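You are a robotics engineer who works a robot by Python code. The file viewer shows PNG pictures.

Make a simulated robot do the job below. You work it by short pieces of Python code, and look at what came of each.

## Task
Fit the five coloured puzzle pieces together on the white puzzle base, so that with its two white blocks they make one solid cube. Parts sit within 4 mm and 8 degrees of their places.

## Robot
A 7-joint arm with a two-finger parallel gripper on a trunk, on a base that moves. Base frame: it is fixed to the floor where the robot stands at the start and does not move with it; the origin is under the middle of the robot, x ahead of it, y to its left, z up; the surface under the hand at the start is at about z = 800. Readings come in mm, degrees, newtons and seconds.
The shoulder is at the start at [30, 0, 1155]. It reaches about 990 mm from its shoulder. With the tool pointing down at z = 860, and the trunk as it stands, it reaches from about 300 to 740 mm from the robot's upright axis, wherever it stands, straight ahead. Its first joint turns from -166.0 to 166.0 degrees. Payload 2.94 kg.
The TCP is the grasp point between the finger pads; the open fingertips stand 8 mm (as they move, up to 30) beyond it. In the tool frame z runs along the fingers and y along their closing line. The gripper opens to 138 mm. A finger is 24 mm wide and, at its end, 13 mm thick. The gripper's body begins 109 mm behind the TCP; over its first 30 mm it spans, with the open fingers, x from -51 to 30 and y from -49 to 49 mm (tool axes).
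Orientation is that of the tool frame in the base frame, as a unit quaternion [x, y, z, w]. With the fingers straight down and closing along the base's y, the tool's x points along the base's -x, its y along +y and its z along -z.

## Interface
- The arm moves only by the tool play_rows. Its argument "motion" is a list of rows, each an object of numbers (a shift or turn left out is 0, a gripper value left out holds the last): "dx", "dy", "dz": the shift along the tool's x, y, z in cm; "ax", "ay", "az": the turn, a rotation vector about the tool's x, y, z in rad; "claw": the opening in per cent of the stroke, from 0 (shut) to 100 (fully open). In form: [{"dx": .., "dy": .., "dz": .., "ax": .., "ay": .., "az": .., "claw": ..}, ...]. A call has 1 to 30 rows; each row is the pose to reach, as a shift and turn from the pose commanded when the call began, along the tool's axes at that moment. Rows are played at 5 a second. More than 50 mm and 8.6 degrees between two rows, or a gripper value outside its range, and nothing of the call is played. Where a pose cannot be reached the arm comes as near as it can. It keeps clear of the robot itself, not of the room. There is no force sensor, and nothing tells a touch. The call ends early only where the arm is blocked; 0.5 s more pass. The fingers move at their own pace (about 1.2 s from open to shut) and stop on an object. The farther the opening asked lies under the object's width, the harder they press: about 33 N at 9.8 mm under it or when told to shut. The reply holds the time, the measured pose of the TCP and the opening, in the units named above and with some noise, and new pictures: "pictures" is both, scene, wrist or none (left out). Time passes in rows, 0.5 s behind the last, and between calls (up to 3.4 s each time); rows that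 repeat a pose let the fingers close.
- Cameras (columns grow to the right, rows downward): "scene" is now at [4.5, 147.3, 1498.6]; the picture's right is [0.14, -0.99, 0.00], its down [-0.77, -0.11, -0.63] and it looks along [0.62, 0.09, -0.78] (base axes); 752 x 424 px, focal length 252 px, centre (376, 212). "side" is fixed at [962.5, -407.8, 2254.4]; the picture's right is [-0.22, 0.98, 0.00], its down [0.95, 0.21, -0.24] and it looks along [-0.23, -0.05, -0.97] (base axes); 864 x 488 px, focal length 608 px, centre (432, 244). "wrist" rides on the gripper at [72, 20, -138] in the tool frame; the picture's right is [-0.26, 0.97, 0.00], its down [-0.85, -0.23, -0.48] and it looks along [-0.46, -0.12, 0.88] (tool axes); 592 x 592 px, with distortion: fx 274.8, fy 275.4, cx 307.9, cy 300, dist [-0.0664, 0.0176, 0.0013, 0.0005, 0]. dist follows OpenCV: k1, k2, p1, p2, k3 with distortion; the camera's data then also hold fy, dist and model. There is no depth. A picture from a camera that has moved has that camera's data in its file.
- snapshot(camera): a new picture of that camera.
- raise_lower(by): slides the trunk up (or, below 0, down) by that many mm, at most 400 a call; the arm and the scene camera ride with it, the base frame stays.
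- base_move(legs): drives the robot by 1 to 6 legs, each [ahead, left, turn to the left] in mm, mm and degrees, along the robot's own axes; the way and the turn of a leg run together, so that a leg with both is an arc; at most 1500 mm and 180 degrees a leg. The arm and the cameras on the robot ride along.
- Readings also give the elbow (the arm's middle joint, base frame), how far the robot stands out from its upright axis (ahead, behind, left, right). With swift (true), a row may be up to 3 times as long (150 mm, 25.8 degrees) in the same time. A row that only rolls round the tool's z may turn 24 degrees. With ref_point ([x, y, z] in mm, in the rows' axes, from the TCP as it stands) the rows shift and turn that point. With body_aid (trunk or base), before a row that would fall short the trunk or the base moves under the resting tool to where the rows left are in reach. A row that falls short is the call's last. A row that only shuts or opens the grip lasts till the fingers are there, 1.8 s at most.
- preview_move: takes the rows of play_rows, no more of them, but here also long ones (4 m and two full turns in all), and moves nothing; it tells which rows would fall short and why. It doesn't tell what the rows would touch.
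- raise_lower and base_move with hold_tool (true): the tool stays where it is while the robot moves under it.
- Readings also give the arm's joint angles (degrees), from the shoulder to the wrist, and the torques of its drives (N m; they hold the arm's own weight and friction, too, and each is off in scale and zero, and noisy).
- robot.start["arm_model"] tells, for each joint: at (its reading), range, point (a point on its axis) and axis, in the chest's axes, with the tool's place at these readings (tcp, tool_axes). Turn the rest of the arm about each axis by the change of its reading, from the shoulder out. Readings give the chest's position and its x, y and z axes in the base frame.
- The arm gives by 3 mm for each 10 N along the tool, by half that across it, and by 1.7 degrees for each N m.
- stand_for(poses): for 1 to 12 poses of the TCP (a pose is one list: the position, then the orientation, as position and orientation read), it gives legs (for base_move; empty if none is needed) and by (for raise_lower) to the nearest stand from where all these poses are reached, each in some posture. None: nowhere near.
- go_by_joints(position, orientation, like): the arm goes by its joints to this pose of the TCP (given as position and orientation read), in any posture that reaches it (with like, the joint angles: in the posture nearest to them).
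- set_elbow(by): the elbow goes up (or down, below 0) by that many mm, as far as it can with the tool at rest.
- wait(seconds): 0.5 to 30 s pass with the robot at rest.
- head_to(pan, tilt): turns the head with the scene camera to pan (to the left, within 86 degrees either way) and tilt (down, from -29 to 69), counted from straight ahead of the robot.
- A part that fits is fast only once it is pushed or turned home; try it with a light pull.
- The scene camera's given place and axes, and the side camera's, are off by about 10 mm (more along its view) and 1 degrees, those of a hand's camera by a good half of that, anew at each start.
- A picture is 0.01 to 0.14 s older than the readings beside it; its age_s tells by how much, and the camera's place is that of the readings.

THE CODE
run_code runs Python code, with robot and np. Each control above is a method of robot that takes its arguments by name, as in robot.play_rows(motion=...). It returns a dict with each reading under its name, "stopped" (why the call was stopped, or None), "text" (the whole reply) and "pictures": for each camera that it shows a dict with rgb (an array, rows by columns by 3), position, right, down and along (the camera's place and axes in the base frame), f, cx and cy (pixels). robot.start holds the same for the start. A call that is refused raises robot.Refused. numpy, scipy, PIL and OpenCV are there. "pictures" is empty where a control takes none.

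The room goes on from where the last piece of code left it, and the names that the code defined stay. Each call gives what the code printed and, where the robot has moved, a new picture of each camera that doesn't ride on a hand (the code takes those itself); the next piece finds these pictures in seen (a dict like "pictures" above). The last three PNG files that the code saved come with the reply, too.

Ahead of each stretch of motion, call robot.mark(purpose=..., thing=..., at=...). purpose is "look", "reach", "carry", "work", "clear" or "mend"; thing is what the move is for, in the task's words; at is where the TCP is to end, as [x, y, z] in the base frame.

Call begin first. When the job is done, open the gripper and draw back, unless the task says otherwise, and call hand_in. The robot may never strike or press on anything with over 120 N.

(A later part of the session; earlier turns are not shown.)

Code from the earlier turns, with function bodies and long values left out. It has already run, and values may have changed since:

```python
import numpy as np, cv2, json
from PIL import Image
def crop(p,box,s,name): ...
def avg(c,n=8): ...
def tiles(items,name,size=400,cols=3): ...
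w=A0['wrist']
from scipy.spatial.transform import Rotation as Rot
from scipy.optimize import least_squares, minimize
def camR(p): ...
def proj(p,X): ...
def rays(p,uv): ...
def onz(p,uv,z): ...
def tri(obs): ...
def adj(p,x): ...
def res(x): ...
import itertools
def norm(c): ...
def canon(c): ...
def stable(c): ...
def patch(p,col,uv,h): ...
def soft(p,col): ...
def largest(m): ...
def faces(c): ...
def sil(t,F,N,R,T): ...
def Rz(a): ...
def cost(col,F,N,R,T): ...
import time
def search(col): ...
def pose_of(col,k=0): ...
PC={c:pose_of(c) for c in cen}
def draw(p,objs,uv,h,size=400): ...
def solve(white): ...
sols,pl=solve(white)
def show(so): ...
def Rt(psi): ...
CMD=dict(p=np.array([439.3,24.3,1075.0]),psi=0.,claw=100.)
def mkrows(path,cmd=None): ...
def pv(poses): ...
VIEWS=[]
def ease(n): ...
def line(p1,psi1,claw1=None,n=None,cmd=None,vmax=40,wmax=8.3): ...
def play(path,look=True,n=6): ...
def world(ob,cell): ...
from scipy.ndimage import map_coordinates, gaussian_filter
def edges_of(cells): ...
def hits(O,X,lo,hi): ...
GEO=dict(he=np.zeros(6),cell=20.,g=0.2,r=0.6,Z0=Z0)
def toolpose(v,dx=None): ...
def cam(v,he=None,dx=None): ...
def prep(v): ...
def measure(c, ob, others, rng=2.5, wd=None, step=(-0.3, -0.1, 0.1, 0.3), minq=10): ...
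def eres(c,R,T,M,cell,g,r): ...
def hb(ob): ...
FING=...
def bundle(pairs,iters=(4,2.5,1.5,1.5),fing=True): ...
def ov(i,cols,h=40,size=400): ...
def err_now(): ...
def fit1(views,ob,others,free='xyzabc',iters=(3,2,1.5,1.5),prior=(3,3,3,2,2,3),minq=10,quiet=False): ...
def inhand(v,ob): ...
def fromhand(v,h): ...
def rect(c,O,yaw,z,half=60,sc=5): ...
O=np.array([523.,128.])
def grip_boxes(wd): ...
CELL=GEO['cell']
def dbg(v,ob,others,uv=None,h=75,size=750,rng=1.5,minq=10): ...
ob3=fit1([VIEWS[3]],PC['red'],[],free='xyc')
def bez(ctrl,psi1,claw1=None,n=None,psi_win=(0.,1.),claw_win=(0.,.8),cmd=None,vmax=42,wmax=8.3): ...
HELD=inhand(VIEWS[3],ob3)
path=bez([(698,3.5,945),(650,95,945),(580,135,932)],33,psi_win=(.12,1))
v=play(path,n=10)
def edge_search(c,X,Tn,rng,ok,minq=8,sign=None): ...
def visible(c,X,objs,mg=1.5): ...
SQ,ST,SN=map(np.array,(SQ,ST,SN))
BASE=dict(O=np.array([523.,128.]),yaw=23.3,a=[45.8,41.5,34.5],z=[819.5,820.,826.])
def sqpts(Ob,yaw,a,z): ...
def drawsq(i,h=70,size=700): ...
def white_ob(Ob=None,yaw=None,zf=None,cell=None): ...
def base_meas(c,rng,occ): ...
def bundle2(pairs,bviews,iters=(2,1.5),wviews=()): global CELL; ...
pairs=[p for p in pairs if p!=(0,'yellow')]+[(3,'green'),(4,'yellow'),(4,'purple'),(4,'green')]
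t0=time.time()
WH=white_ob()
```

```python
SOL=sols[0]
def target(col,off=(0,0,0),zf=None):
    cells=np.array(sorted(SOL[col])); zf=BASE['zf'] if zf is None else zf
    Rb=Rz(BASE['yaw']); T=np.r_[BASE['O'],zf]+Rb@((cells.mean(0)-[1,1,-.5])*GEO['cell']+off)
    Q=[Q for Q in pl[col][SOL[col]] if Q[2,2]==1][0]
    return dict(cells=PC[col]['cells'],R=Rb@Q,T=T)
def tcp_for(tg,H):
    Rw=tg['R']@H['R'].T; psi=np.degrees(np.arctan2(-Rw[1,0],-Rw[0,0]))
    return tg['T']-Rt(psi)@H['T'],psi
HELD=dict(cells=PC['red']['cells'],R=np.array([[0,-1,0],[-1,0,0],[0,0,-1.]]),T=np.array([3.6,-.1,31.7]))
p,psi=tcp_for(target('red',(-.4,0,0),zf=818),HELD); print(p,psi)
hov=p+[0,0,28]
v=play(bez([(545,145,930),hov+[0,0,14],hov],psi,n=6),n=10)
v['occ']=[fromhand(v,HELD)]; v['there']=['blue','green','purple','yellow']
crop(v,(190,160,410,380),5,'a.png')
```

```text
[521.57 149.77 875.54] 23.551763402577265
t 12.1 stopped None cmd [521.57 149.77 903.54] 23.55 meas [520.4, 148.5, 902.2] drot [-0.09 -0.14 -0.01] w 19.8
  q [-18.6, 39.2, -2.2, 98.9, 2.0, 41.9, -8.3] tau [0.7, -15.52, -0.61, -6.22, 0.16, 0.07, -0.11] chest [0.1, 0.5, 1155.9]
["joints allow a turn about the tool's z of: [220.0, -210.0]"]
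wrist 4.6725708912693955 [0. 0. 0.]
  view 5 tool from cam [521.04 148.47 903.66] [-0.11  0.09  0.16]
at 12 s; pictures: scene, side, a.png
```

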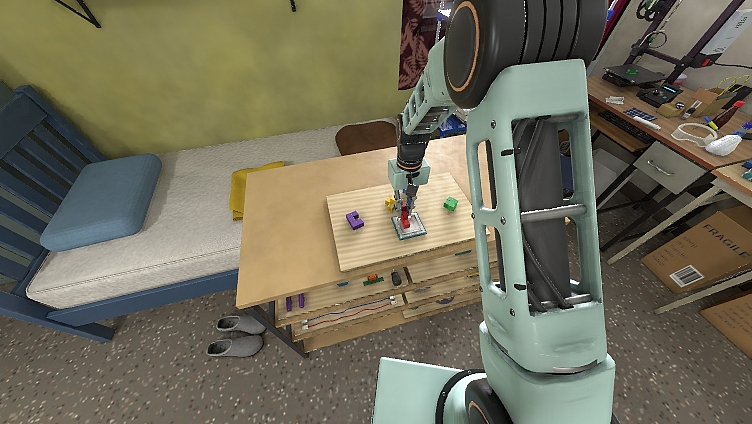

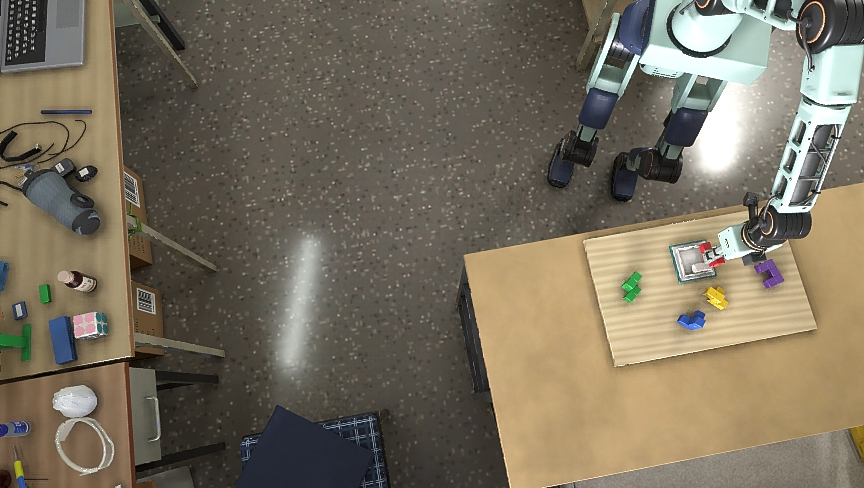

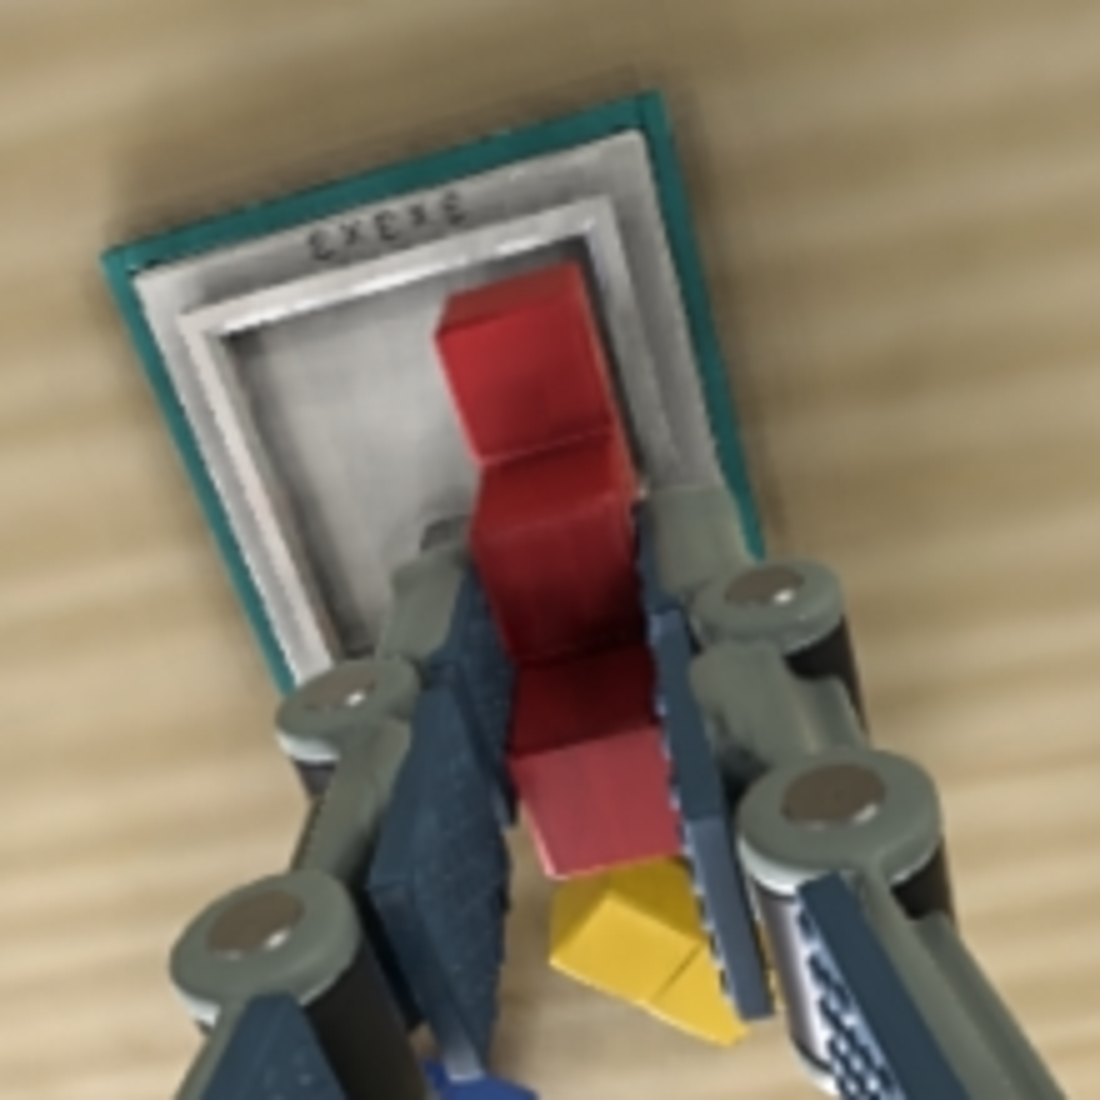

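```python
rb=lambda e:np.sign(e)*np.sqrt(np.log1p(e*e))
def localize(v,pcs=(),base=True,iters=(2.5,1.5,1.2)):
    for rng in iters:
        c=cam(v); occ=v.get('occ',[]); there=v.get('there',[])
        Bs=base_meas(c,rng,occ+[PC[o] for o in there]) if base else []
        Ms=[(k,measure(c,PC[k],[PC[o] for o in there if o!=k]+occ+[white_ob()],rng,v['read']['width'])) for k in pcs]; Ms=[m for m in Ms if m[1] is not None]
        def f(x):
            c=cam(v,None,x); r=[x/np.r_[[.0015]*3,[.8]*3]]
            for k,ok,pm,nr in Bs: r.append(rb(((proj(c,sqpts(BASE['O'],BASE['yaw'],BASE['a'][k],BASE['z'][k])[ok])-pm)*nr).sum(1)/.5))
            for k,M in Ms: r.append(rb(eres(c,PC[k]['R'],PC[k]['T'],M,GEO['cell'],GEO['g'],GEO['r'])*M['w']*np.where(M['typ']==1,.5,1)/.4))
            return np.concatenate(r)
        o=least_squares(f,v.get('dx',np.zeros(6)),x_scale='jac'); v['dx']=o.x
    R_,p_=toolpose(v)
    print('  loc',np.degrees(o.x[:3]),o.x[3:],'tool',p_,'err vs cmd',p_-v['cmd']['p'],np.degrees(Rot.from_matrix(R_@Rt(v['cmd']['psi']).T).as_rotvec()),'n',[b[1].sum() for b in Bs],[(k,len(M['w'])) for k,M in Ms],'cost',round(o.cost/len(o.fun),2))
def offset(ob,col):
    tg=target(col); Rb=Rz(BASE['yaw'])
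    return Rb.T@(ob['T']-tg['T']), np.degrees(Rot.from_matrix(Rb.T@ob['R']@tg['R'].T@Rb).as_rotvec())
v=VIEWS[5]; localize(v,['purple','green','yellow'])
print(offset(fromhand(v,HELD),'red'))
o_=fit1([v],fromhand(v,HELD),[],free='xyc'); print(offset(o_,'red'))
Image.fromarray(np.hstack([drawsq(5),dbg(v,o_,[],(305,275),70,700)])).save('b.png')
```

```text
loc [ 0.01 -0.01 -0.04] [-0.13  0.88 -0.6 ] tool [520.92 149.35 903.07] err vs cmd [-0.65 -0.42 -0.47] [-0.1   0.08  0.12] n [np.int64(23), np.int64(38), np.int64(38)] [('purple', 90), ('green', 61), ('yellow', 22)] cost 0.1
(array([-1.22, -0.17, 24.98]), array([-0.06,  0.12,  0.12]))
  fit d [-0.46  0.45  0.7 ] sd [0.12 0.08 0.25] T [517.15 148.21 871.37] yaw -65.62 up [0.08 0.1 ] [(39, 0.25)]
(array([-1.47,  0.43, 24.98]), array([-0.06,  0.12,  0.82]))
at 12 s; pictures: b.png
```

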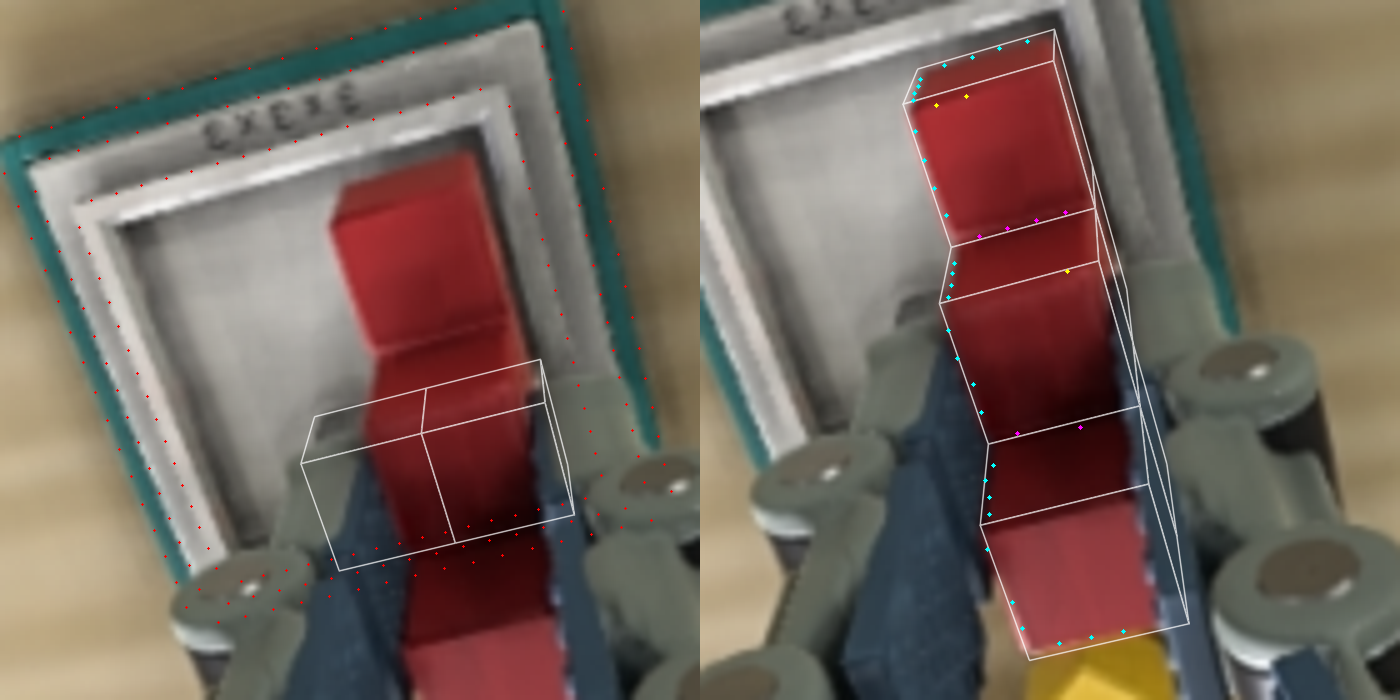

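```python
def bvec(a,b): return Rz(BASE['yaw'])@[a,b,0]
p0=CMD['p'].copy(); p1=p0+bvec(.8,0); 
path=[(np.r_[p1[:2],z],CMD['psi']-.2,6) for z in (899,893,886,880,876.5,875)]
v=play(path,n=10); v['occ']=[fromhand(v,HELD)]; v['there']=['blue','green','purple','yellow']
localize(v,['purple','green','yellow'])
print(offset(fromhand(v,HELD),'red'))
o_=fit1([v],fromhand(v,HELD),[],free='xyzc'); print(offset(o_,'red'))
crop(v,(190,160,410,380),5,'a.png')
print(np.abs(v['rgb'][230:330,285:325].astype(float)-VIEWS[5]['rgb'][230:330,285:325]).mean())
Image.fromarray(np.hstack([dbg(k,fromhand(k,HELD),[],(305,275),70,700) for k in (VIEWS[5],v)])).save('b.png')
```

```text
t 13.4 stopped None cmd [522.3  150.09 875.  ] 23.35 meas [522.5, 149.6, 875.5] drot [ 0.02 -0.11  0.3 ] w 19.8
  q [-18.4, 42.3, -2.0, 98.8, 2.1, 38.9, -8.4] tau [0.62, -13.75, -0.53, -4.58, 0.16, -0.4, -0.11] chest [-0.4, 0.4, 1156.0]
["joints allow a turn about the tool's z of: [220.0, -210.0]"]
wrist 4.191226378367134 [0. 0. 0.]
  view 6 tool from cam [520.82 148.93 877.72] [-0.   -0.09  0.2 ]
  loc [-0.01 -0.02  0.13] [ 1.4   0.51 -0.88] tool [522.22 149.44 876.84] err vs cmd [-0.08 -0.65  1.84] [-0.01 -0.12  0.33] n [np.int64(21), np.int64(36), np.int64(34)] [('purple', 88), ('green', 66), ('yellow', 39)] cost 0.11
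(array([ 0.12, -0.61, -1.26]), array([-0.06, -0.1 ,  0.13]))
  fit d [-0.45  0.54 -0.09  0.55] sd [0.36 0.09 0.59 0.29] T [518.58 148.43 845.05] yaw -65.76 up [-0.12  0.01] [(38, 0.35)]
(array([-0.08,  0.07, -1.34]), array([-0.06, -0.1 ,  0.68]))
4.44575
at 13 s; pictures: scene, side, a.png, b.png
```

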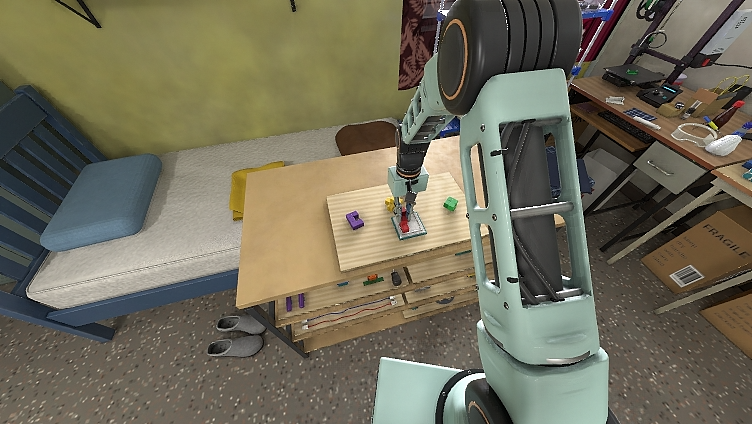

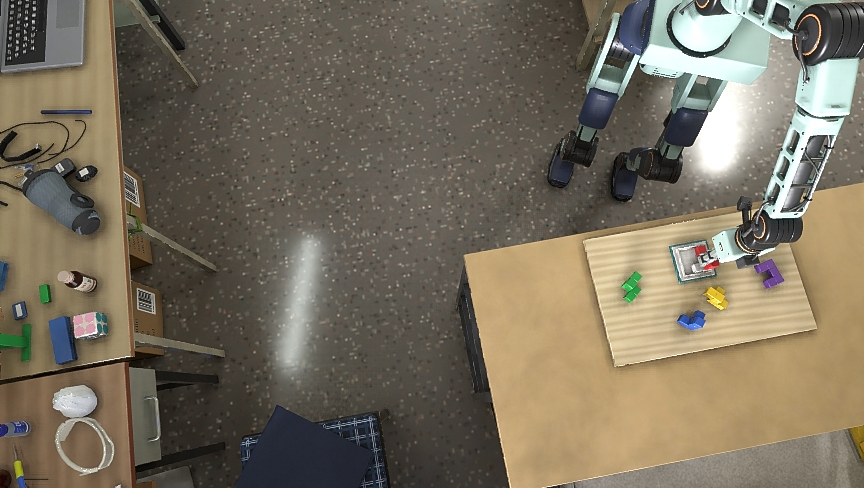

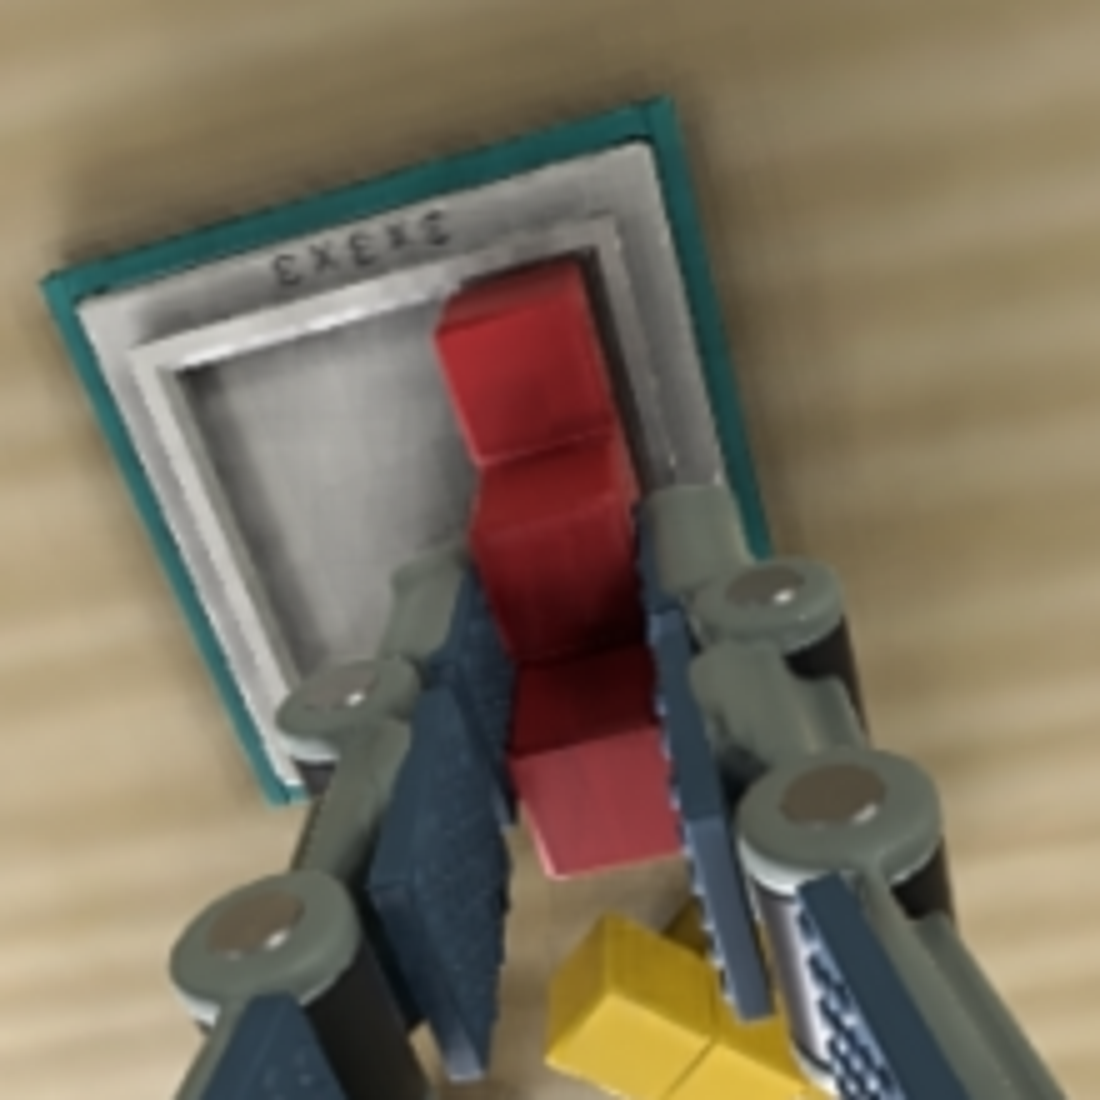

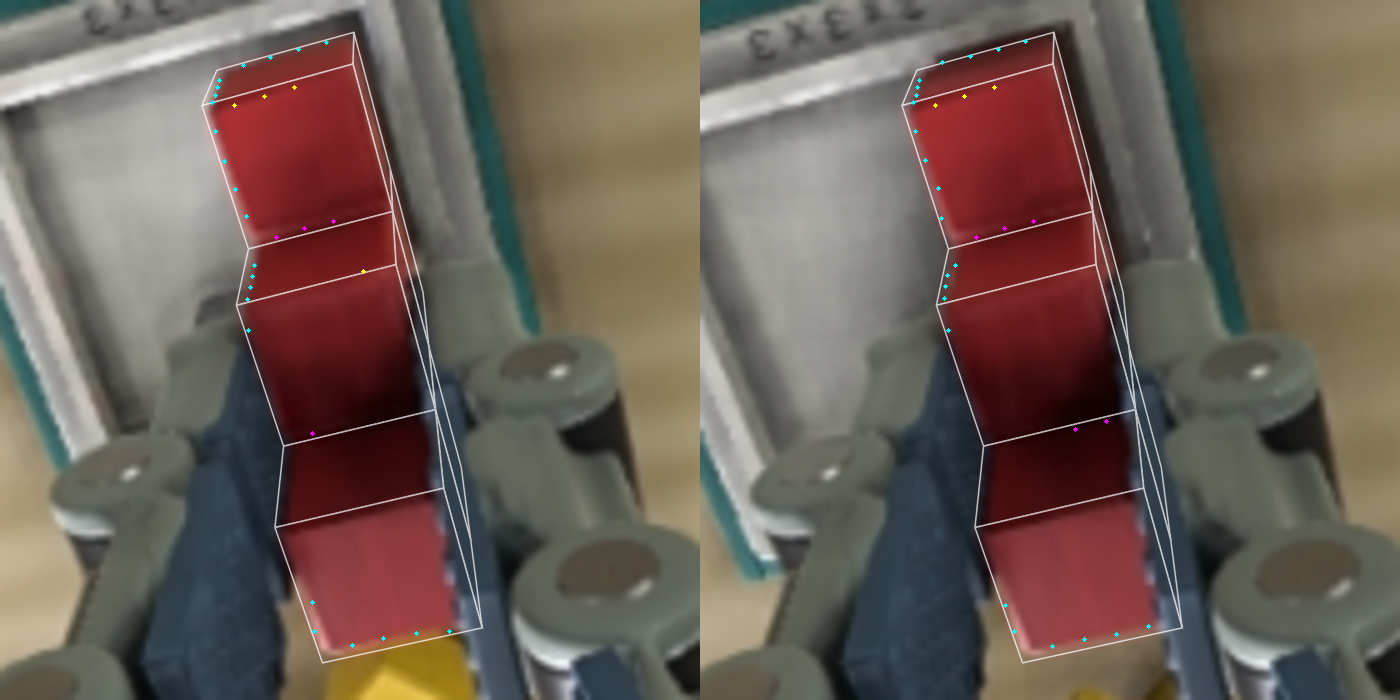

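```python
ct=cam(dict(w,Rtool=np.eye(3),ptool=np.zeros(3),dx=np.zeros(6)))
def symm(a,b):
    o=least_squares(lambda x:np.r_[proj(ct,(x[0],-x[1],x[2]))[0]-a,proj(ct,x)[0]-b],[14,20,0]); return o.x,o.fun
f5=lambda u,v:np.array([u/5+189.5,v/5+159.5])
print('hub1',symm(f5(336,683),f5(765,583))); print('hub2',symm(f5(256,920),f5(832,795))); print('tip',symm(f5(470,545),f5(641,496)))
BASE['zf']=819.5
PC['redP']=dict(target('red'),lvl=0); 
def upright(ob):
    # re-express with cells in base axes and a pure yaw
    Q=np.round(Rz(BASE['yaw']).T@ob['R']).astype(int); c=ob['cells']@Q.T; R=ob['R']@Q.T
    return dict(ob,cells=c-c.min(0),R=R,yaw=np.degrees(np.arctan2(R[1,0],R[0,0])))
PC['redP']=upright(PC['redP'])
for i in range(4): VIEWS[i]['there']=['red','blue','green','purple','yellow']
def grasp_from_target(col,ij,ztip,psi_t,tip=30.2):
    tg=target(col); p=np.r_[BASE['O'],BASE['zf']+ztip+tip]+bvec(*ij); R=Rt(psi_t)
    H=dict(cells=PC[col]['cells'],R=R.T@tg['R'],T=R.T@(tg['T']-p))
    return H,tcp_for(PC[col],H)
HY,(pY,psY)=grasp_from_target('yellow',(-20,-6),24,BASE['yaw']-90); print(HY,pY,psY)
```

```text
hub1 (array([13.09, 23.46, -6.97]), array([ 0.11,  0.43, -0.1 , -0.42]))
hub2 (array([ 12.42,  24.15, -46.48]), array([ 0.06,  0.27, -0.06, -0.25]))
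tip (array([12.29, 11.4 , 27.05]), array([-0.14, -0.53,  0.13,  0.52]))
{'cells': array([[1, 2, 0],
       [1, 1, 0],
       [0, 1, 0],
       [1, 1, 1],
       [1, 0, 1]]), 'R': array([[ 0., -1.,  0.],
       [-1., -0.,  0.],
       [ 0.,  0., -1.]]), 'T': array([ 6.  ,  4.1 , 36.31])} [607.69 191.63 865.62] 66.78959216195062
at 13 s; pictures: none, as the robot has not moved
```

```python
HY,(pY,psY)=grasp_from_target('yellow',(-20,-5.5),24,BASE['yaw']-90)
p0=CMD['p'].copy()
robot.mark(purpose='clear',thing='red puzzle piece',at=(p0+[0,0,45]).tolist())
path=[(p0+[0,0,1.2],CMD['psi'],18),(p0+[0,0,1.5],CMD['psi'],26),(p0+[0,0,8],CMD['psi'],28),(p0+[0,0,24],CMD['psi'],28),(p0+[0,0,42],CMD['psi'],28)]
v=play(path); v['there']=['redP','blue','green','purple','yellow']
crop(v,(190,160,410,380),4,'b.png')
robot.mark(purpose='reach',thing='yellow puzzle piece',at=pY.tolist())
v=play(bez([CMD['p']+[15,8,14],np.r_[pY[:2],935],np.r_[pY[:2],897]],psY,claw1=32),n=8); v['there']=['redP','blue','green','purple','yellow']
crop(v,(150,80,450,380),4,'a.png')
```

```text
t 15.2 stopped None cmd [522.3  150.09 917.  ] 23.35 meas [521.6, 148.5, 915.2] drot [ 0.02 -0.11 -0.03] w 38.7
  q [-18.6, 37.8, -2.2, 98.8, 1.9, 43.3, -7.8] tau [-0.24, -15.19, -0.87, -5.87, 0.14, 0.04, -0.01] chest [-0.1, 0.5, 1155.9]
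["joints allow a turn about the tool's z of: [220.0, -210.0]"]
wrist 4.813426879000823 [0. 0. 0.]
  view 7 tool from cam [520.9  149.49 916.23] [ 0.03 -0.1  -0.19]
t 17.1 stopped None cmd [607.49 191.17 897.  ] 66.79 meas [607.4, 189.9, 895.8] drot [0.   0.   0.11] w 43.3
  q [-13.5, 52.6, 8.0, 74.1, -7.9, 53.9, -43.8] tau [-0.34, -18.21, 0.35, -6.42, 0.08, -0.12, 0.02] chest [-0.0, 0.6, 1155.9]
["joints allow a turn about the tool's z of: [250.0, -150.0]"]
wrist 2.4018464147336736 [0. 0. 0.]
  view 8 tool from cam [607.   189.76 895.91] [-0.16  0.04  0.07]
at 17 s; pictures: scene, side, b.png, a.png
```

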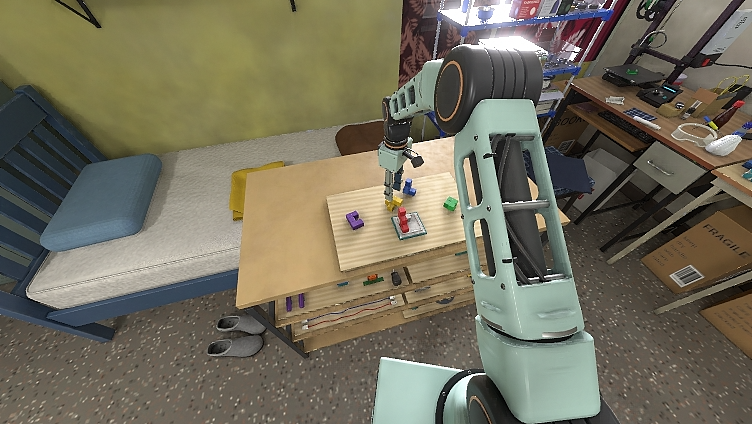

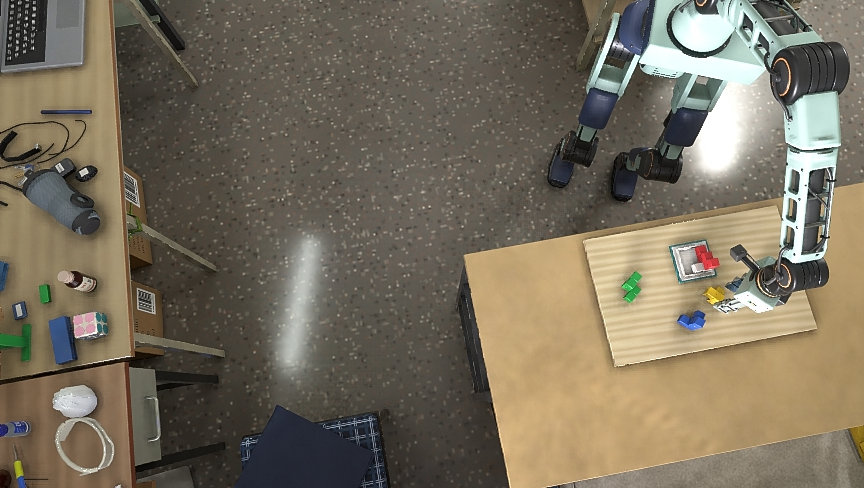

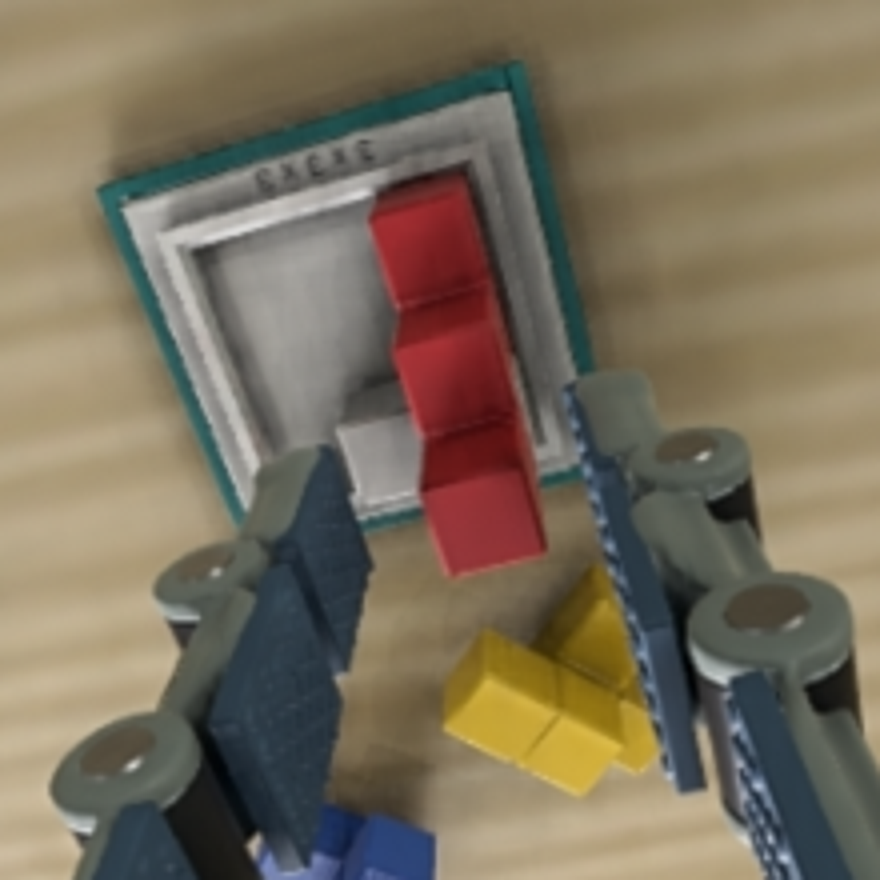

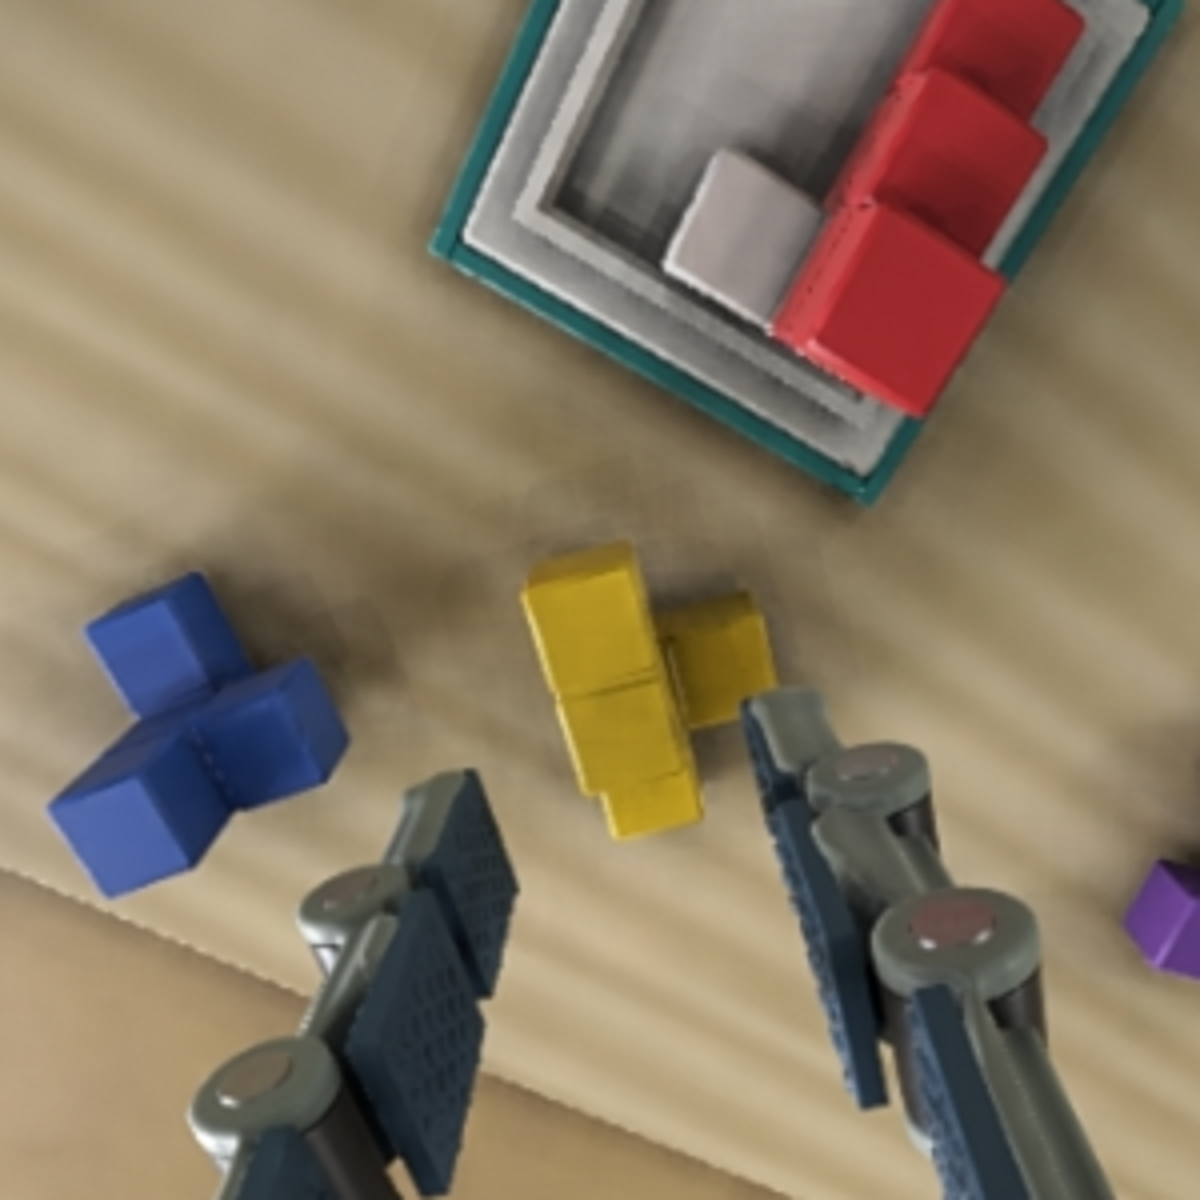

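```python
from scipy import ndimage as ndi
def prep(v):
    key=id(v['rgb'])
    if key not in SPL: SPL[key]=(v['rgb'],np.stack([ndi.spline_filter(v['rgb'][...,k].astype(float),order=3,mode='nearest') for k in range(3)],0).transpose(1,2,0))
    return SPL[key][1]
SPL={}
def map_coordinates(a,c,order=3,mode='nearest'): return ndi.map_coordinates(a,c,order=3,mode='nearest',prefilter=False)
localize(VIEWS[7],['purple','green','yellow']); localize(VIEWS[8],['blue','green','yellow'])
pairs+=[(5,'purple'),(5,'green'),(6,'purple'),(6,'green'),(6,'yellow'),(7,'purple'),(7,'green'),(7,'yellow'),(7,'redP'),(8,'blue'),(8,'green'),(8,'yellow'),(8,'redP'),(8,'purple')]
t0=time.time(); bundle2(pairs,[0,1,2,4,5,6,7,8],iters=(2,1.3),wviews=[0,4,7,8]); print(time.time()-t0)
WH=white_ob()
def boff(name,col):
    tg=target(col); print(name,'offset',Rz(BASE['yaw']).T@(PC[name]['T']-tg['T']),round(PC[name]['yaw']-BASE['yaw'],2))
boff('redP','red')
v=VIEWS[8]
Image.fromarray(np.hstack([dbg(v,PC['yellow'],[],None,55,600),dbg(v,PC['redP'],[WH],None,70,600)])).save('a.png')
```

```text
loc [-0.03 -0.03  0.06] [ 0.79 -0.01 -0.24] tool [521.69 149.48 915.99] err vs cmd [-0.61 -0.61 -1.01] [ 0.   -0.13 -0.14] n [np.int64(25), np.int64(40), np.int64(40)] [('purple', 92), ('green', 57), ('yellow', 65)] cost 0.1
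  loc [-0.05 -0.13  0.06] [0.36 0.23 0.68] tool [607.36 189.99 896.58] err vs cmd [-0.13 -1.19 -0.42] [-0.21 -0.09  0.13] n [np.int64(54), np.int64(51), np.int64(46)] [('blue', 60), ('green', 35), ('yellow', 40)] cost 0.13
he [ 0.7  -0.25  0.16] [1.91 0.77 1.24] sd [0.05 0.05 0.08] [0.25 0.24 1.02]
cell g r Z0 tips [ 19.89   0.2    1.41 811.47   7.94  28.5   11.43] [0.04 0.04 0.17 1.05 0.96 1.15 0.15]
base [522.51 128.38  23.59  46.34  41.97  35.05 816.19 818.21 824.85 818.89] [0.24 0.24 0.09 0.08 0.06 0.06 1.07 1.05 1.05 1.07]
 view 0 [ 0.01  0.06 -0.01] [-0.34  0.15 -0.66]
 view 1 [ 0.    0.03 -0.1 ] [-0.5   0.35  0.45]
 view 2 [0.02 0.02 0.05] [0.13 0.25 0.24]
 view 3 [-0.01 -0.01  0.01] [-0.01 -0.72 -0.46]
 view 4 [-0.06 -0.02 -0.05] [-0.09 -0.51  1.01]
 view 5 [ 0.03  0.01 -0.06] [-0.49  0.56 -0.55]
 view 6 [0.   0.01 0.11] [ 1.02  0.21 -0.85]
 view 7 [-0.    0.    0.04] [ 0.44 -0.36 -0.2 ]
 view 8 [ 0.06 -0.06  0.07] [-0.17  0.05  1.02]
  blue [671.95 139.54 837.13] -17.76 [(0, 41, 0.2), (1, 79, 0.31), (2, 89, 0.2), (8, 66, 0.22)]
  green [621.98  -9.75 829.17] -27.64 [(0, 48, 0.21), (1, 55, 0.29), (2, 28, 0.19), (3, 46, 0.1), (4, 64, 0.19), (5, 61, 0.18), (6, 66, 0.22), (7, 56, 0.18), (8, 38, 0.19)]
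  purple [513.18 308.34 821.21] 36.7 [(0, 92, 0.18), (1, 62, 0.16), (4, 90, 0.28), (5, 90, 0.3), (6, 89, 0.28), (7, 92, 0.29), (8, 76, 0.19)]
  red [700.59  -0.16 837.13] 31.92 [(0, 75, 0.1), (1, 45, 0.31), (2, 52, 0.21)]
  redP [518.37 148.24 844.75] 23.58 [(7, 44, 0.45), (8, 22, 0.08)]
  yellow [601.21 187.72 829.17] -23.08 [(2, 72, 0.19), (4, 8, 0.12), (6, 39, 0.41), (7, 64, 0.34), (8, 42, 0.29)]
30.098060131072998
redP offset [ 0.17 -0.04  0.  ] -0.01
at 17 s; pictures: a.png
```

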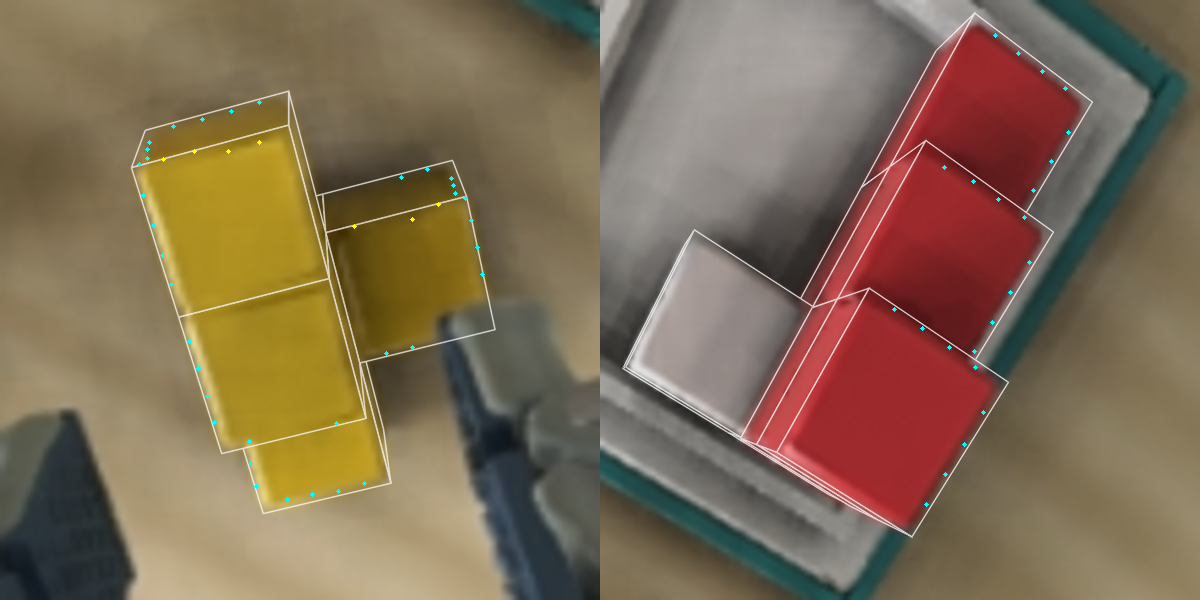

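```python
HY,(pY,psY)=grasp_from_target('yellow',(-20,-5.5),24,BASE['yaw']-90)
e=err_now(); print(pY,psY,e)
tgt=pY-np.r_[e[:2]*.8,0]
robot.mark(purpose='reach',thing='yellow puzzle piece',at=pY.tolist())
path=line(tgt,psY-.1,claw1=25,n=4); path+=[(tgt,path[-1][1],6)]
v=play(path,n=8); v['there']=['redP','blue','green','purple']; v['occ']=[fromhand(v,HY)]
localize(v,['blue','green','purple','redP'])
for fr in ('xyc','xyzabc'):
    o_=fit1([v],PC['yellow'],[],free=fr); H=inhand(v,o_); print(H['T'],H['R'].ravel())
H=inhand(v,PC['yellow']); print('unmoved',H['T'],H['R'].ravel(),'plan',HY['T'])
Image.fromarray(np.hstack([dbg(v,PC['yellow'],[],(310,275),70,700),dbg(v,o_,[],(310,275),70,700)])).save('a.png')
```

```text
[607.12 191.18 865.47] 66.92067694428164 [-0.66 -1.36 -0.07]
t 18.9 stopped None cmd [607.65 192.27 865.47] 66.82 meas [607.1, 191.6, 864.0] drot [-0.06  0.1   0.08] w 19.6
  q [-14.7, 55.7, 6.3, 73.7, -6.8, 51.1, -44.4] tau [0.11, -18.02, 0.49, -6.6, 0.09, -0.09, -0.06] chest [-0.0, 0.5, 1156.3]
["joints allow a turn about the tool's z of: [250.0, -150.0]"]
wrist 6.7312996843263715 [0. 0. 0.]
  view 9 tool from cam [606.66 192.32 865.34] [-0.19  0.08  0.07]
  loc [-0.   -0.03 -0.  ] [ 0.34 -0.93 -0.29] tool [607.   191.39 865.06] err vs cmd [-0.65 -0.88 -0.41] [-0.19  0.05  0.07] n [np.int64(46), np.int64(44), np.int64(37)] [('blue', 54), ('green', 12), ('purple', 74), ('redP', 26)] cost 0.1
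  fit d [-0.    0.1   0.55] sd [0.14 0.11 0.44] T [601.21 187.82 829.17] yaw -22.53 up [0. 0.] [(38, 0.25)]
[ 5.43  3.95 35.9 ] [-0.01 -1.    0.   -1.    0.01 -0.    0.   -0.   -1.  ]
  fit d [ 0.08  0.55 -1.25 -0.29  1.02  0.89] sd [0.18 0.25 0.59 0.43 0.56 0.38] T [601.29 188.28 827.92] yaw -22.2 up [1.02 0.3 ] [(37, 0.16)]
[ 4.98  4.05 37.15] [-0.02 -1.   -0.01 -1.    0.02 -0.01  0.02  0.01 -1.  ]
unmoved [ 5.52  3.91 35.9 ] [-0. -1.  0. -1.  0. -0.  0. -0. -1.] plan [ 5.5   4.09 36.3 ]
at 19 s; pictures: scene, side, a.png
```

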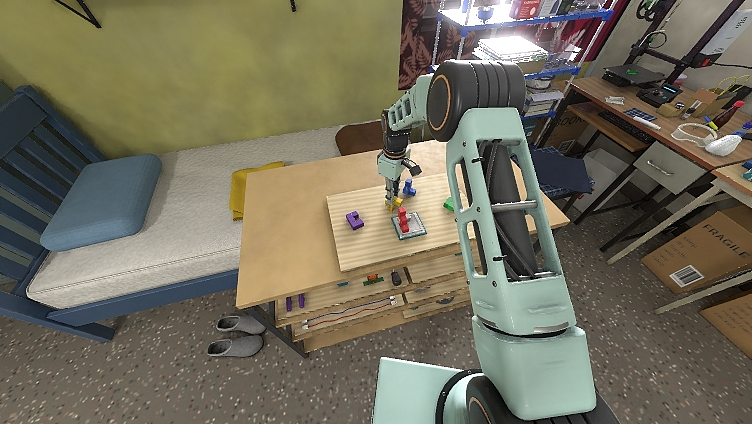

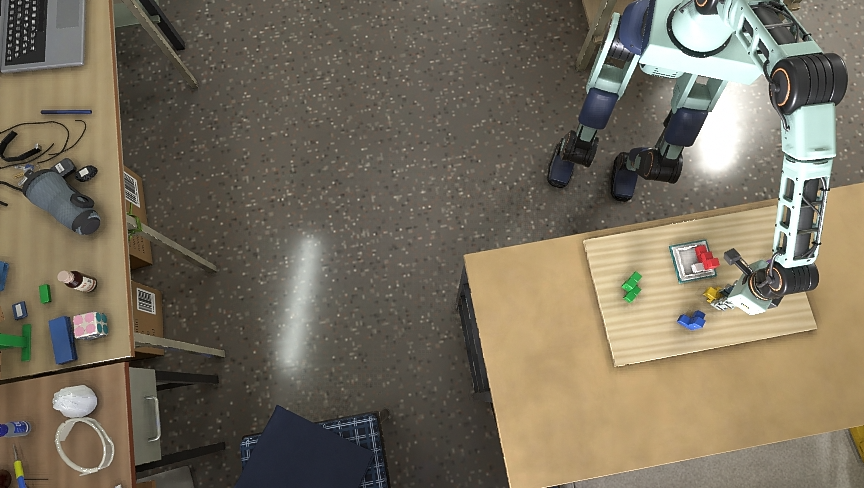

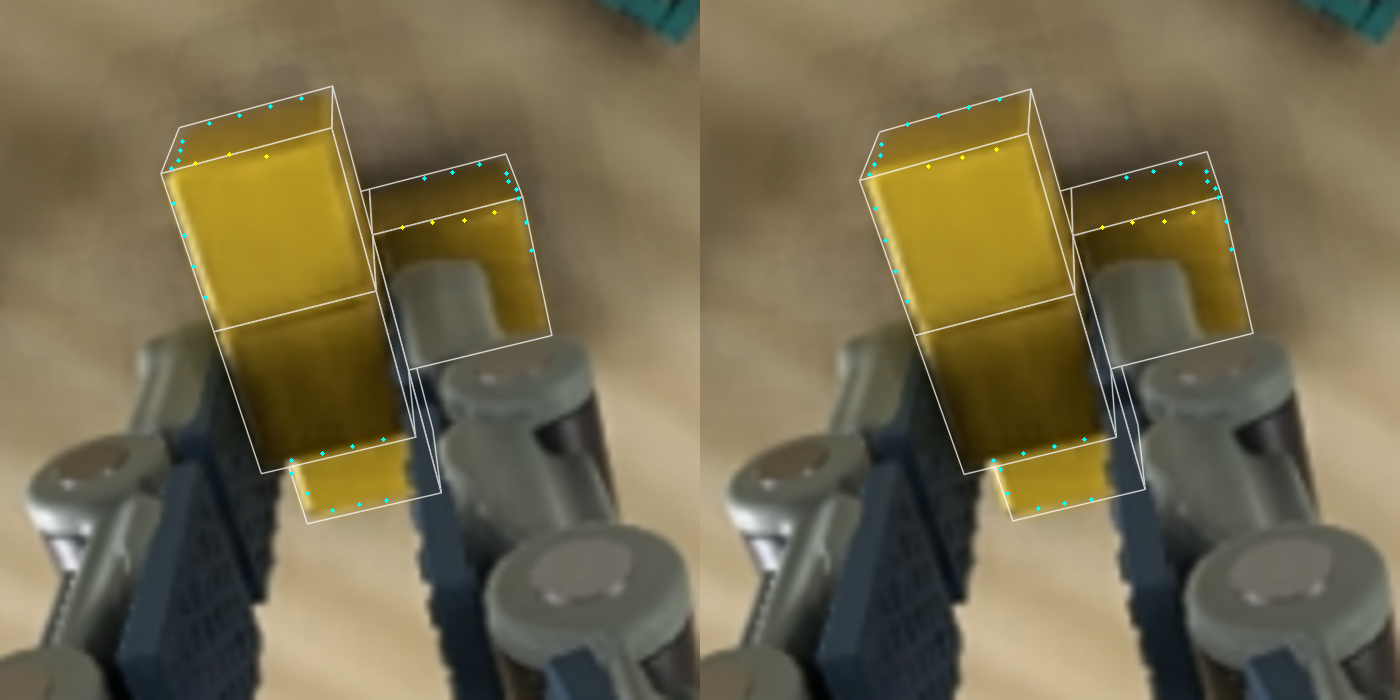

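```python
G3=np.array(list(itertools.product([-.485,-.25,0,.25,.485],repeat=3)))
def sdist(X,ob):
    Xl=(X-ob['T'])@ob['R']; best=np.inf
    for cc in (ob['cells']-ob['cells'].mean(0))*CELL:
        q=np.abs(Xl-cc)-(CELL/2-.25); best=min(best,(np.linalg.norm(np.maximum(q,0),axis=1)+np.minimum(q.max(1),0)).min())
    return best
def finger_pts(wd):
    tip=30.3-22.3*(wd/138)**2.1; h=wd/2; Pn=[]
    for sg in(-1,1):
        for y0,y1,xx,z0,z1 in[(h,h+13,12,tip-30,tip),(h+2,h+20,13.3,tip-44,tip-27),(h,h+22,13,tip-80,tip-38)]:
            Pn+=list(itertools.product(np.linspace(-xx,xx,7),sg*np.linspace(y0,y1,4),np.linspace(z0,z1,8)))
    return np.array(Pn)
def clearance(path,H,names,wd=None):
    full=[(CMD['p'],CMD['psi'],CMD['claw'])]+list(path); out=[]
    hp=None if H is None else (((H['cells']-H['cells'].mean(0))[:,None]+G3[None]).reshape(-1,3)*CELL)@H['R'].T+H['T']
    obs=[PC[n] for n in names]+[white_ob()]
    for a,b in zip(full[:-1],full[1:]):
        m=[np.inf,np.inf]
        for t in(.33,.66,1):
            p=a[0]+(b[0]-a[0])*t; R=Rt(a[1]+(b[1]-a[1])*t); ww_=wd or max(19.7,1.38*(a[2]+(b[2]-a[2])*t))
            if hp is not None: m[0]=min(m[0],min(sdist(hp@R.T+p,o) for o in obs))
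            m[1]=min(m[1],min(sdist(finger_pts(ww_)@R.T+p,o) for o in obs))
        out.append(np.r_[b[0],b[1],m])
    print(np.round(np.array(out),1)); return np.array(out)
HELD=dict(HY,T=np.array([5.45,4.0,35.9]),R=Rz(.2).T@HY['R'])
pT,psT=tcp_for(target('yellow',(-.4,-.4,0)),HELD); print(pT,psT)
BIAS=np.array([.6,.7,0])
hov=pT+BIAS+[0,0,46]
path=bez([CMD['p']+[0,0,115],np.r_[hov[:2]+[5,-5],985],hov],psT,psi_win=(.05,.93))
cl=clearance(path,HELD,['redP','blue','green','purple'])
```

```text
[506.21 114.9  872.69] -66.61279225445969
[[607.6 192.2 869.8  66.8  41.8  26.7]
 [607.4 192.1 875.5  63.7  40.6  29.7]
 [606.9 191.6 882.4  59.2  38.9  31.2]
 [606.  190.9 890.2  53.8  36.7  32.2]
 [604.5 189.6 898.9  47.8  34.1  34.4]
 [602.3 187.8 908.1  41.2  30.9  37.9]
 [599.2 185.1 917.6  34.   27.7  43.7]
 [595.  181.6 927.1  26.5  26.8  49.2]
 [589.8 177.2 936.2  18.6  27.6  47.6]
 [583.3 171.9 944.3  10.5  29.4  46.3]
 [575.9 165.7 951.3   2.3  25.6  46.1]
 [567.7 159.  956.6  -5.9  24.9  47.3]
 [558.9 151.9 960.1 -14.1  26.1  49.9]
 [549.8 144.7 961.7 -22.1  28.8  52.6]
 [540.9 137.6 961.3 -29.8  29.5  53.1]
 [532.4 131.2 958.9 -37.2  27.1  50.7]
 [524.8 125.6 954.6 -44.1  22.8  46.4]
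 [518.5 121.2 948.9 -50.5  17.   40.6]
 [513.6 118.1 942.1 -56.2  10.3  33.9]
 [510.3 116.3 935.1 -61.1   3.3  27.4]
 [508.3 115.5 928.6 -65.3  -0.2  21.6]
 [507.3 115.4 923.  -66.6   0.6  16.7]
 [506.8 115.6 918.7 -66.6   0.6  13.1]]
at 19 s; pictures: none, as the robot has not moved
```

```python
hov=pT+BIAS+[0,0,46]+bvec(-.8,-.8)
path=bez([CMD['p']+[0,0,110],hov+bvec(-8,-22)+[0,0,60],hov],psT,psi_win=(.03,.86))
cl=clearance(path,HELD,['redP','blue','green','purple'])
assert cl[:-2,4:].min()>2.5
robot.mark(purpose='carry',thing='yellow puzzle piece',at=pT.tolist())
v=play(path,n=10); v['there']=['redP','blue','green','purple']; v['occ']=[fromhand(v,HELD)]
localize(v,['blue','green','purple','redP'])
print(offset(fromhand(v,HELD),'yellow'))
o_=fit1([v],fromhand(v,HELD),[PC['redP']],free='xyc'); print(offset(o_,'yellow'))
crop(v,(200,160,440,400),4.5,'a.png')
Image.fromarray(dbg(v,fromhand(v,HELD),[PC['redP'],WH],(330,265),90,900)).save('b.png')
```

```text
[[607.6 192.2 869.4  66.   41.5  26.7]
 [607.4 192.  874.4  62.1  40.2  29.4]
 [607.  191.6 880.4  57.4  38.6  31.4]
 [606.2 190.8 887.3  52.   36.6  31.8]
 [604.9 189.6 894.9  45.9  34.2  32.9]
 [603.1 187.7 902.9  39.3  31.5  35. ]
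 [600.4 185.1 911.3  32.2  28.3  39.3]
 [597.  181.7 919.6  24.8  25.8  46.3]
 [592.6 177.4 927.7  17.   24.1  45.4]
 [587.4 172.4 935.1   9.1  24.1  42.4]
 [581.4 166.6 941.8   1.1  24.2  41.3]
 [574.7 160.3 947.4  -6.9  20.5  41.2]
 [567.5 153.6 951.9 -14.9  19.9  42.7]
 [559.8 146.7 955.1 -22.7  21.5  45.2]
 [552.  139.7 957.  -30.2  23.9  48. ]
 [544.1 133.  957.6 -37.4  25.4  49. ]
 [536.3 126.6 956.7 -44.1  24.9  48.5]
 [528.8 121.  954.4 -50.3  22.6  46.2]
 [522.  116.3 950.6 -55.9  18.8  42.7]
 [516.2 113.  945.4 -60.8  14.1  37.9]
 [511.8 111.3 939.3 -64.9   9.3  32.6]
 [508.9 111.1 933.  -66.6   5.6  27.1]
 [507.3 111.9 927.2 -66.6   4.3  21.8]
 [506.6 113.2 922.4 -66.6   3.   17.3]
 [506.4 114.5 918.7 -66.6   1.7  13.8]]
t 24.2 stopped None cmd [506.4  114.54 918.69] -66.61 meas [506.8, 113.9, 916.7] drot [-0.25  0.03  0.12] w 19.6
  q [-31.2, 37.2, -23.0, 103.9, 19.8, 43.0, 64.3] tau [0.48, -14.7, -3.27, -5.34, 0.21, -0.14, -0.12] chest [0.1, 0.6, 1156.3]
["joints allow a turn about the tool's z of: [140.0, -300.0]"]
wrist 4.112915322959705 [0. 0. 0.]
  view 10 tool from cam [505.32 115.25 918.37] [-0.22  0.14  0.1 ]
  loc [-0.01 -0.02 -0.13] [ 1.4  -0.53  0.25] tool [506.72 114.72 918.62] err vs cmd [ 0.32  0.18 -0.07] [-0.24  0.12 -0.03] n [np.int64(24), np.int64(32), np.int64(25)] [('blue', 67), ('purple', 3), ('redP', 45)] cost 0.18
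(array([-0.13, -0.87, 45.9 ]), array([-0.17,  0.21, -0.03]))
  fit d [-0.15  0.07 -0.46] sd [0.1  0.09 0.27] T [508.01 121.23 882.69] yaw -156.9 up [0.12 0.24] [(36, 0.24)]
(array([-0.24, -0.75, 45.9 ]), array([-0.17,  0.21, -0.49]))
at 24 s; pictures: scene, side, a.png, b.png
```

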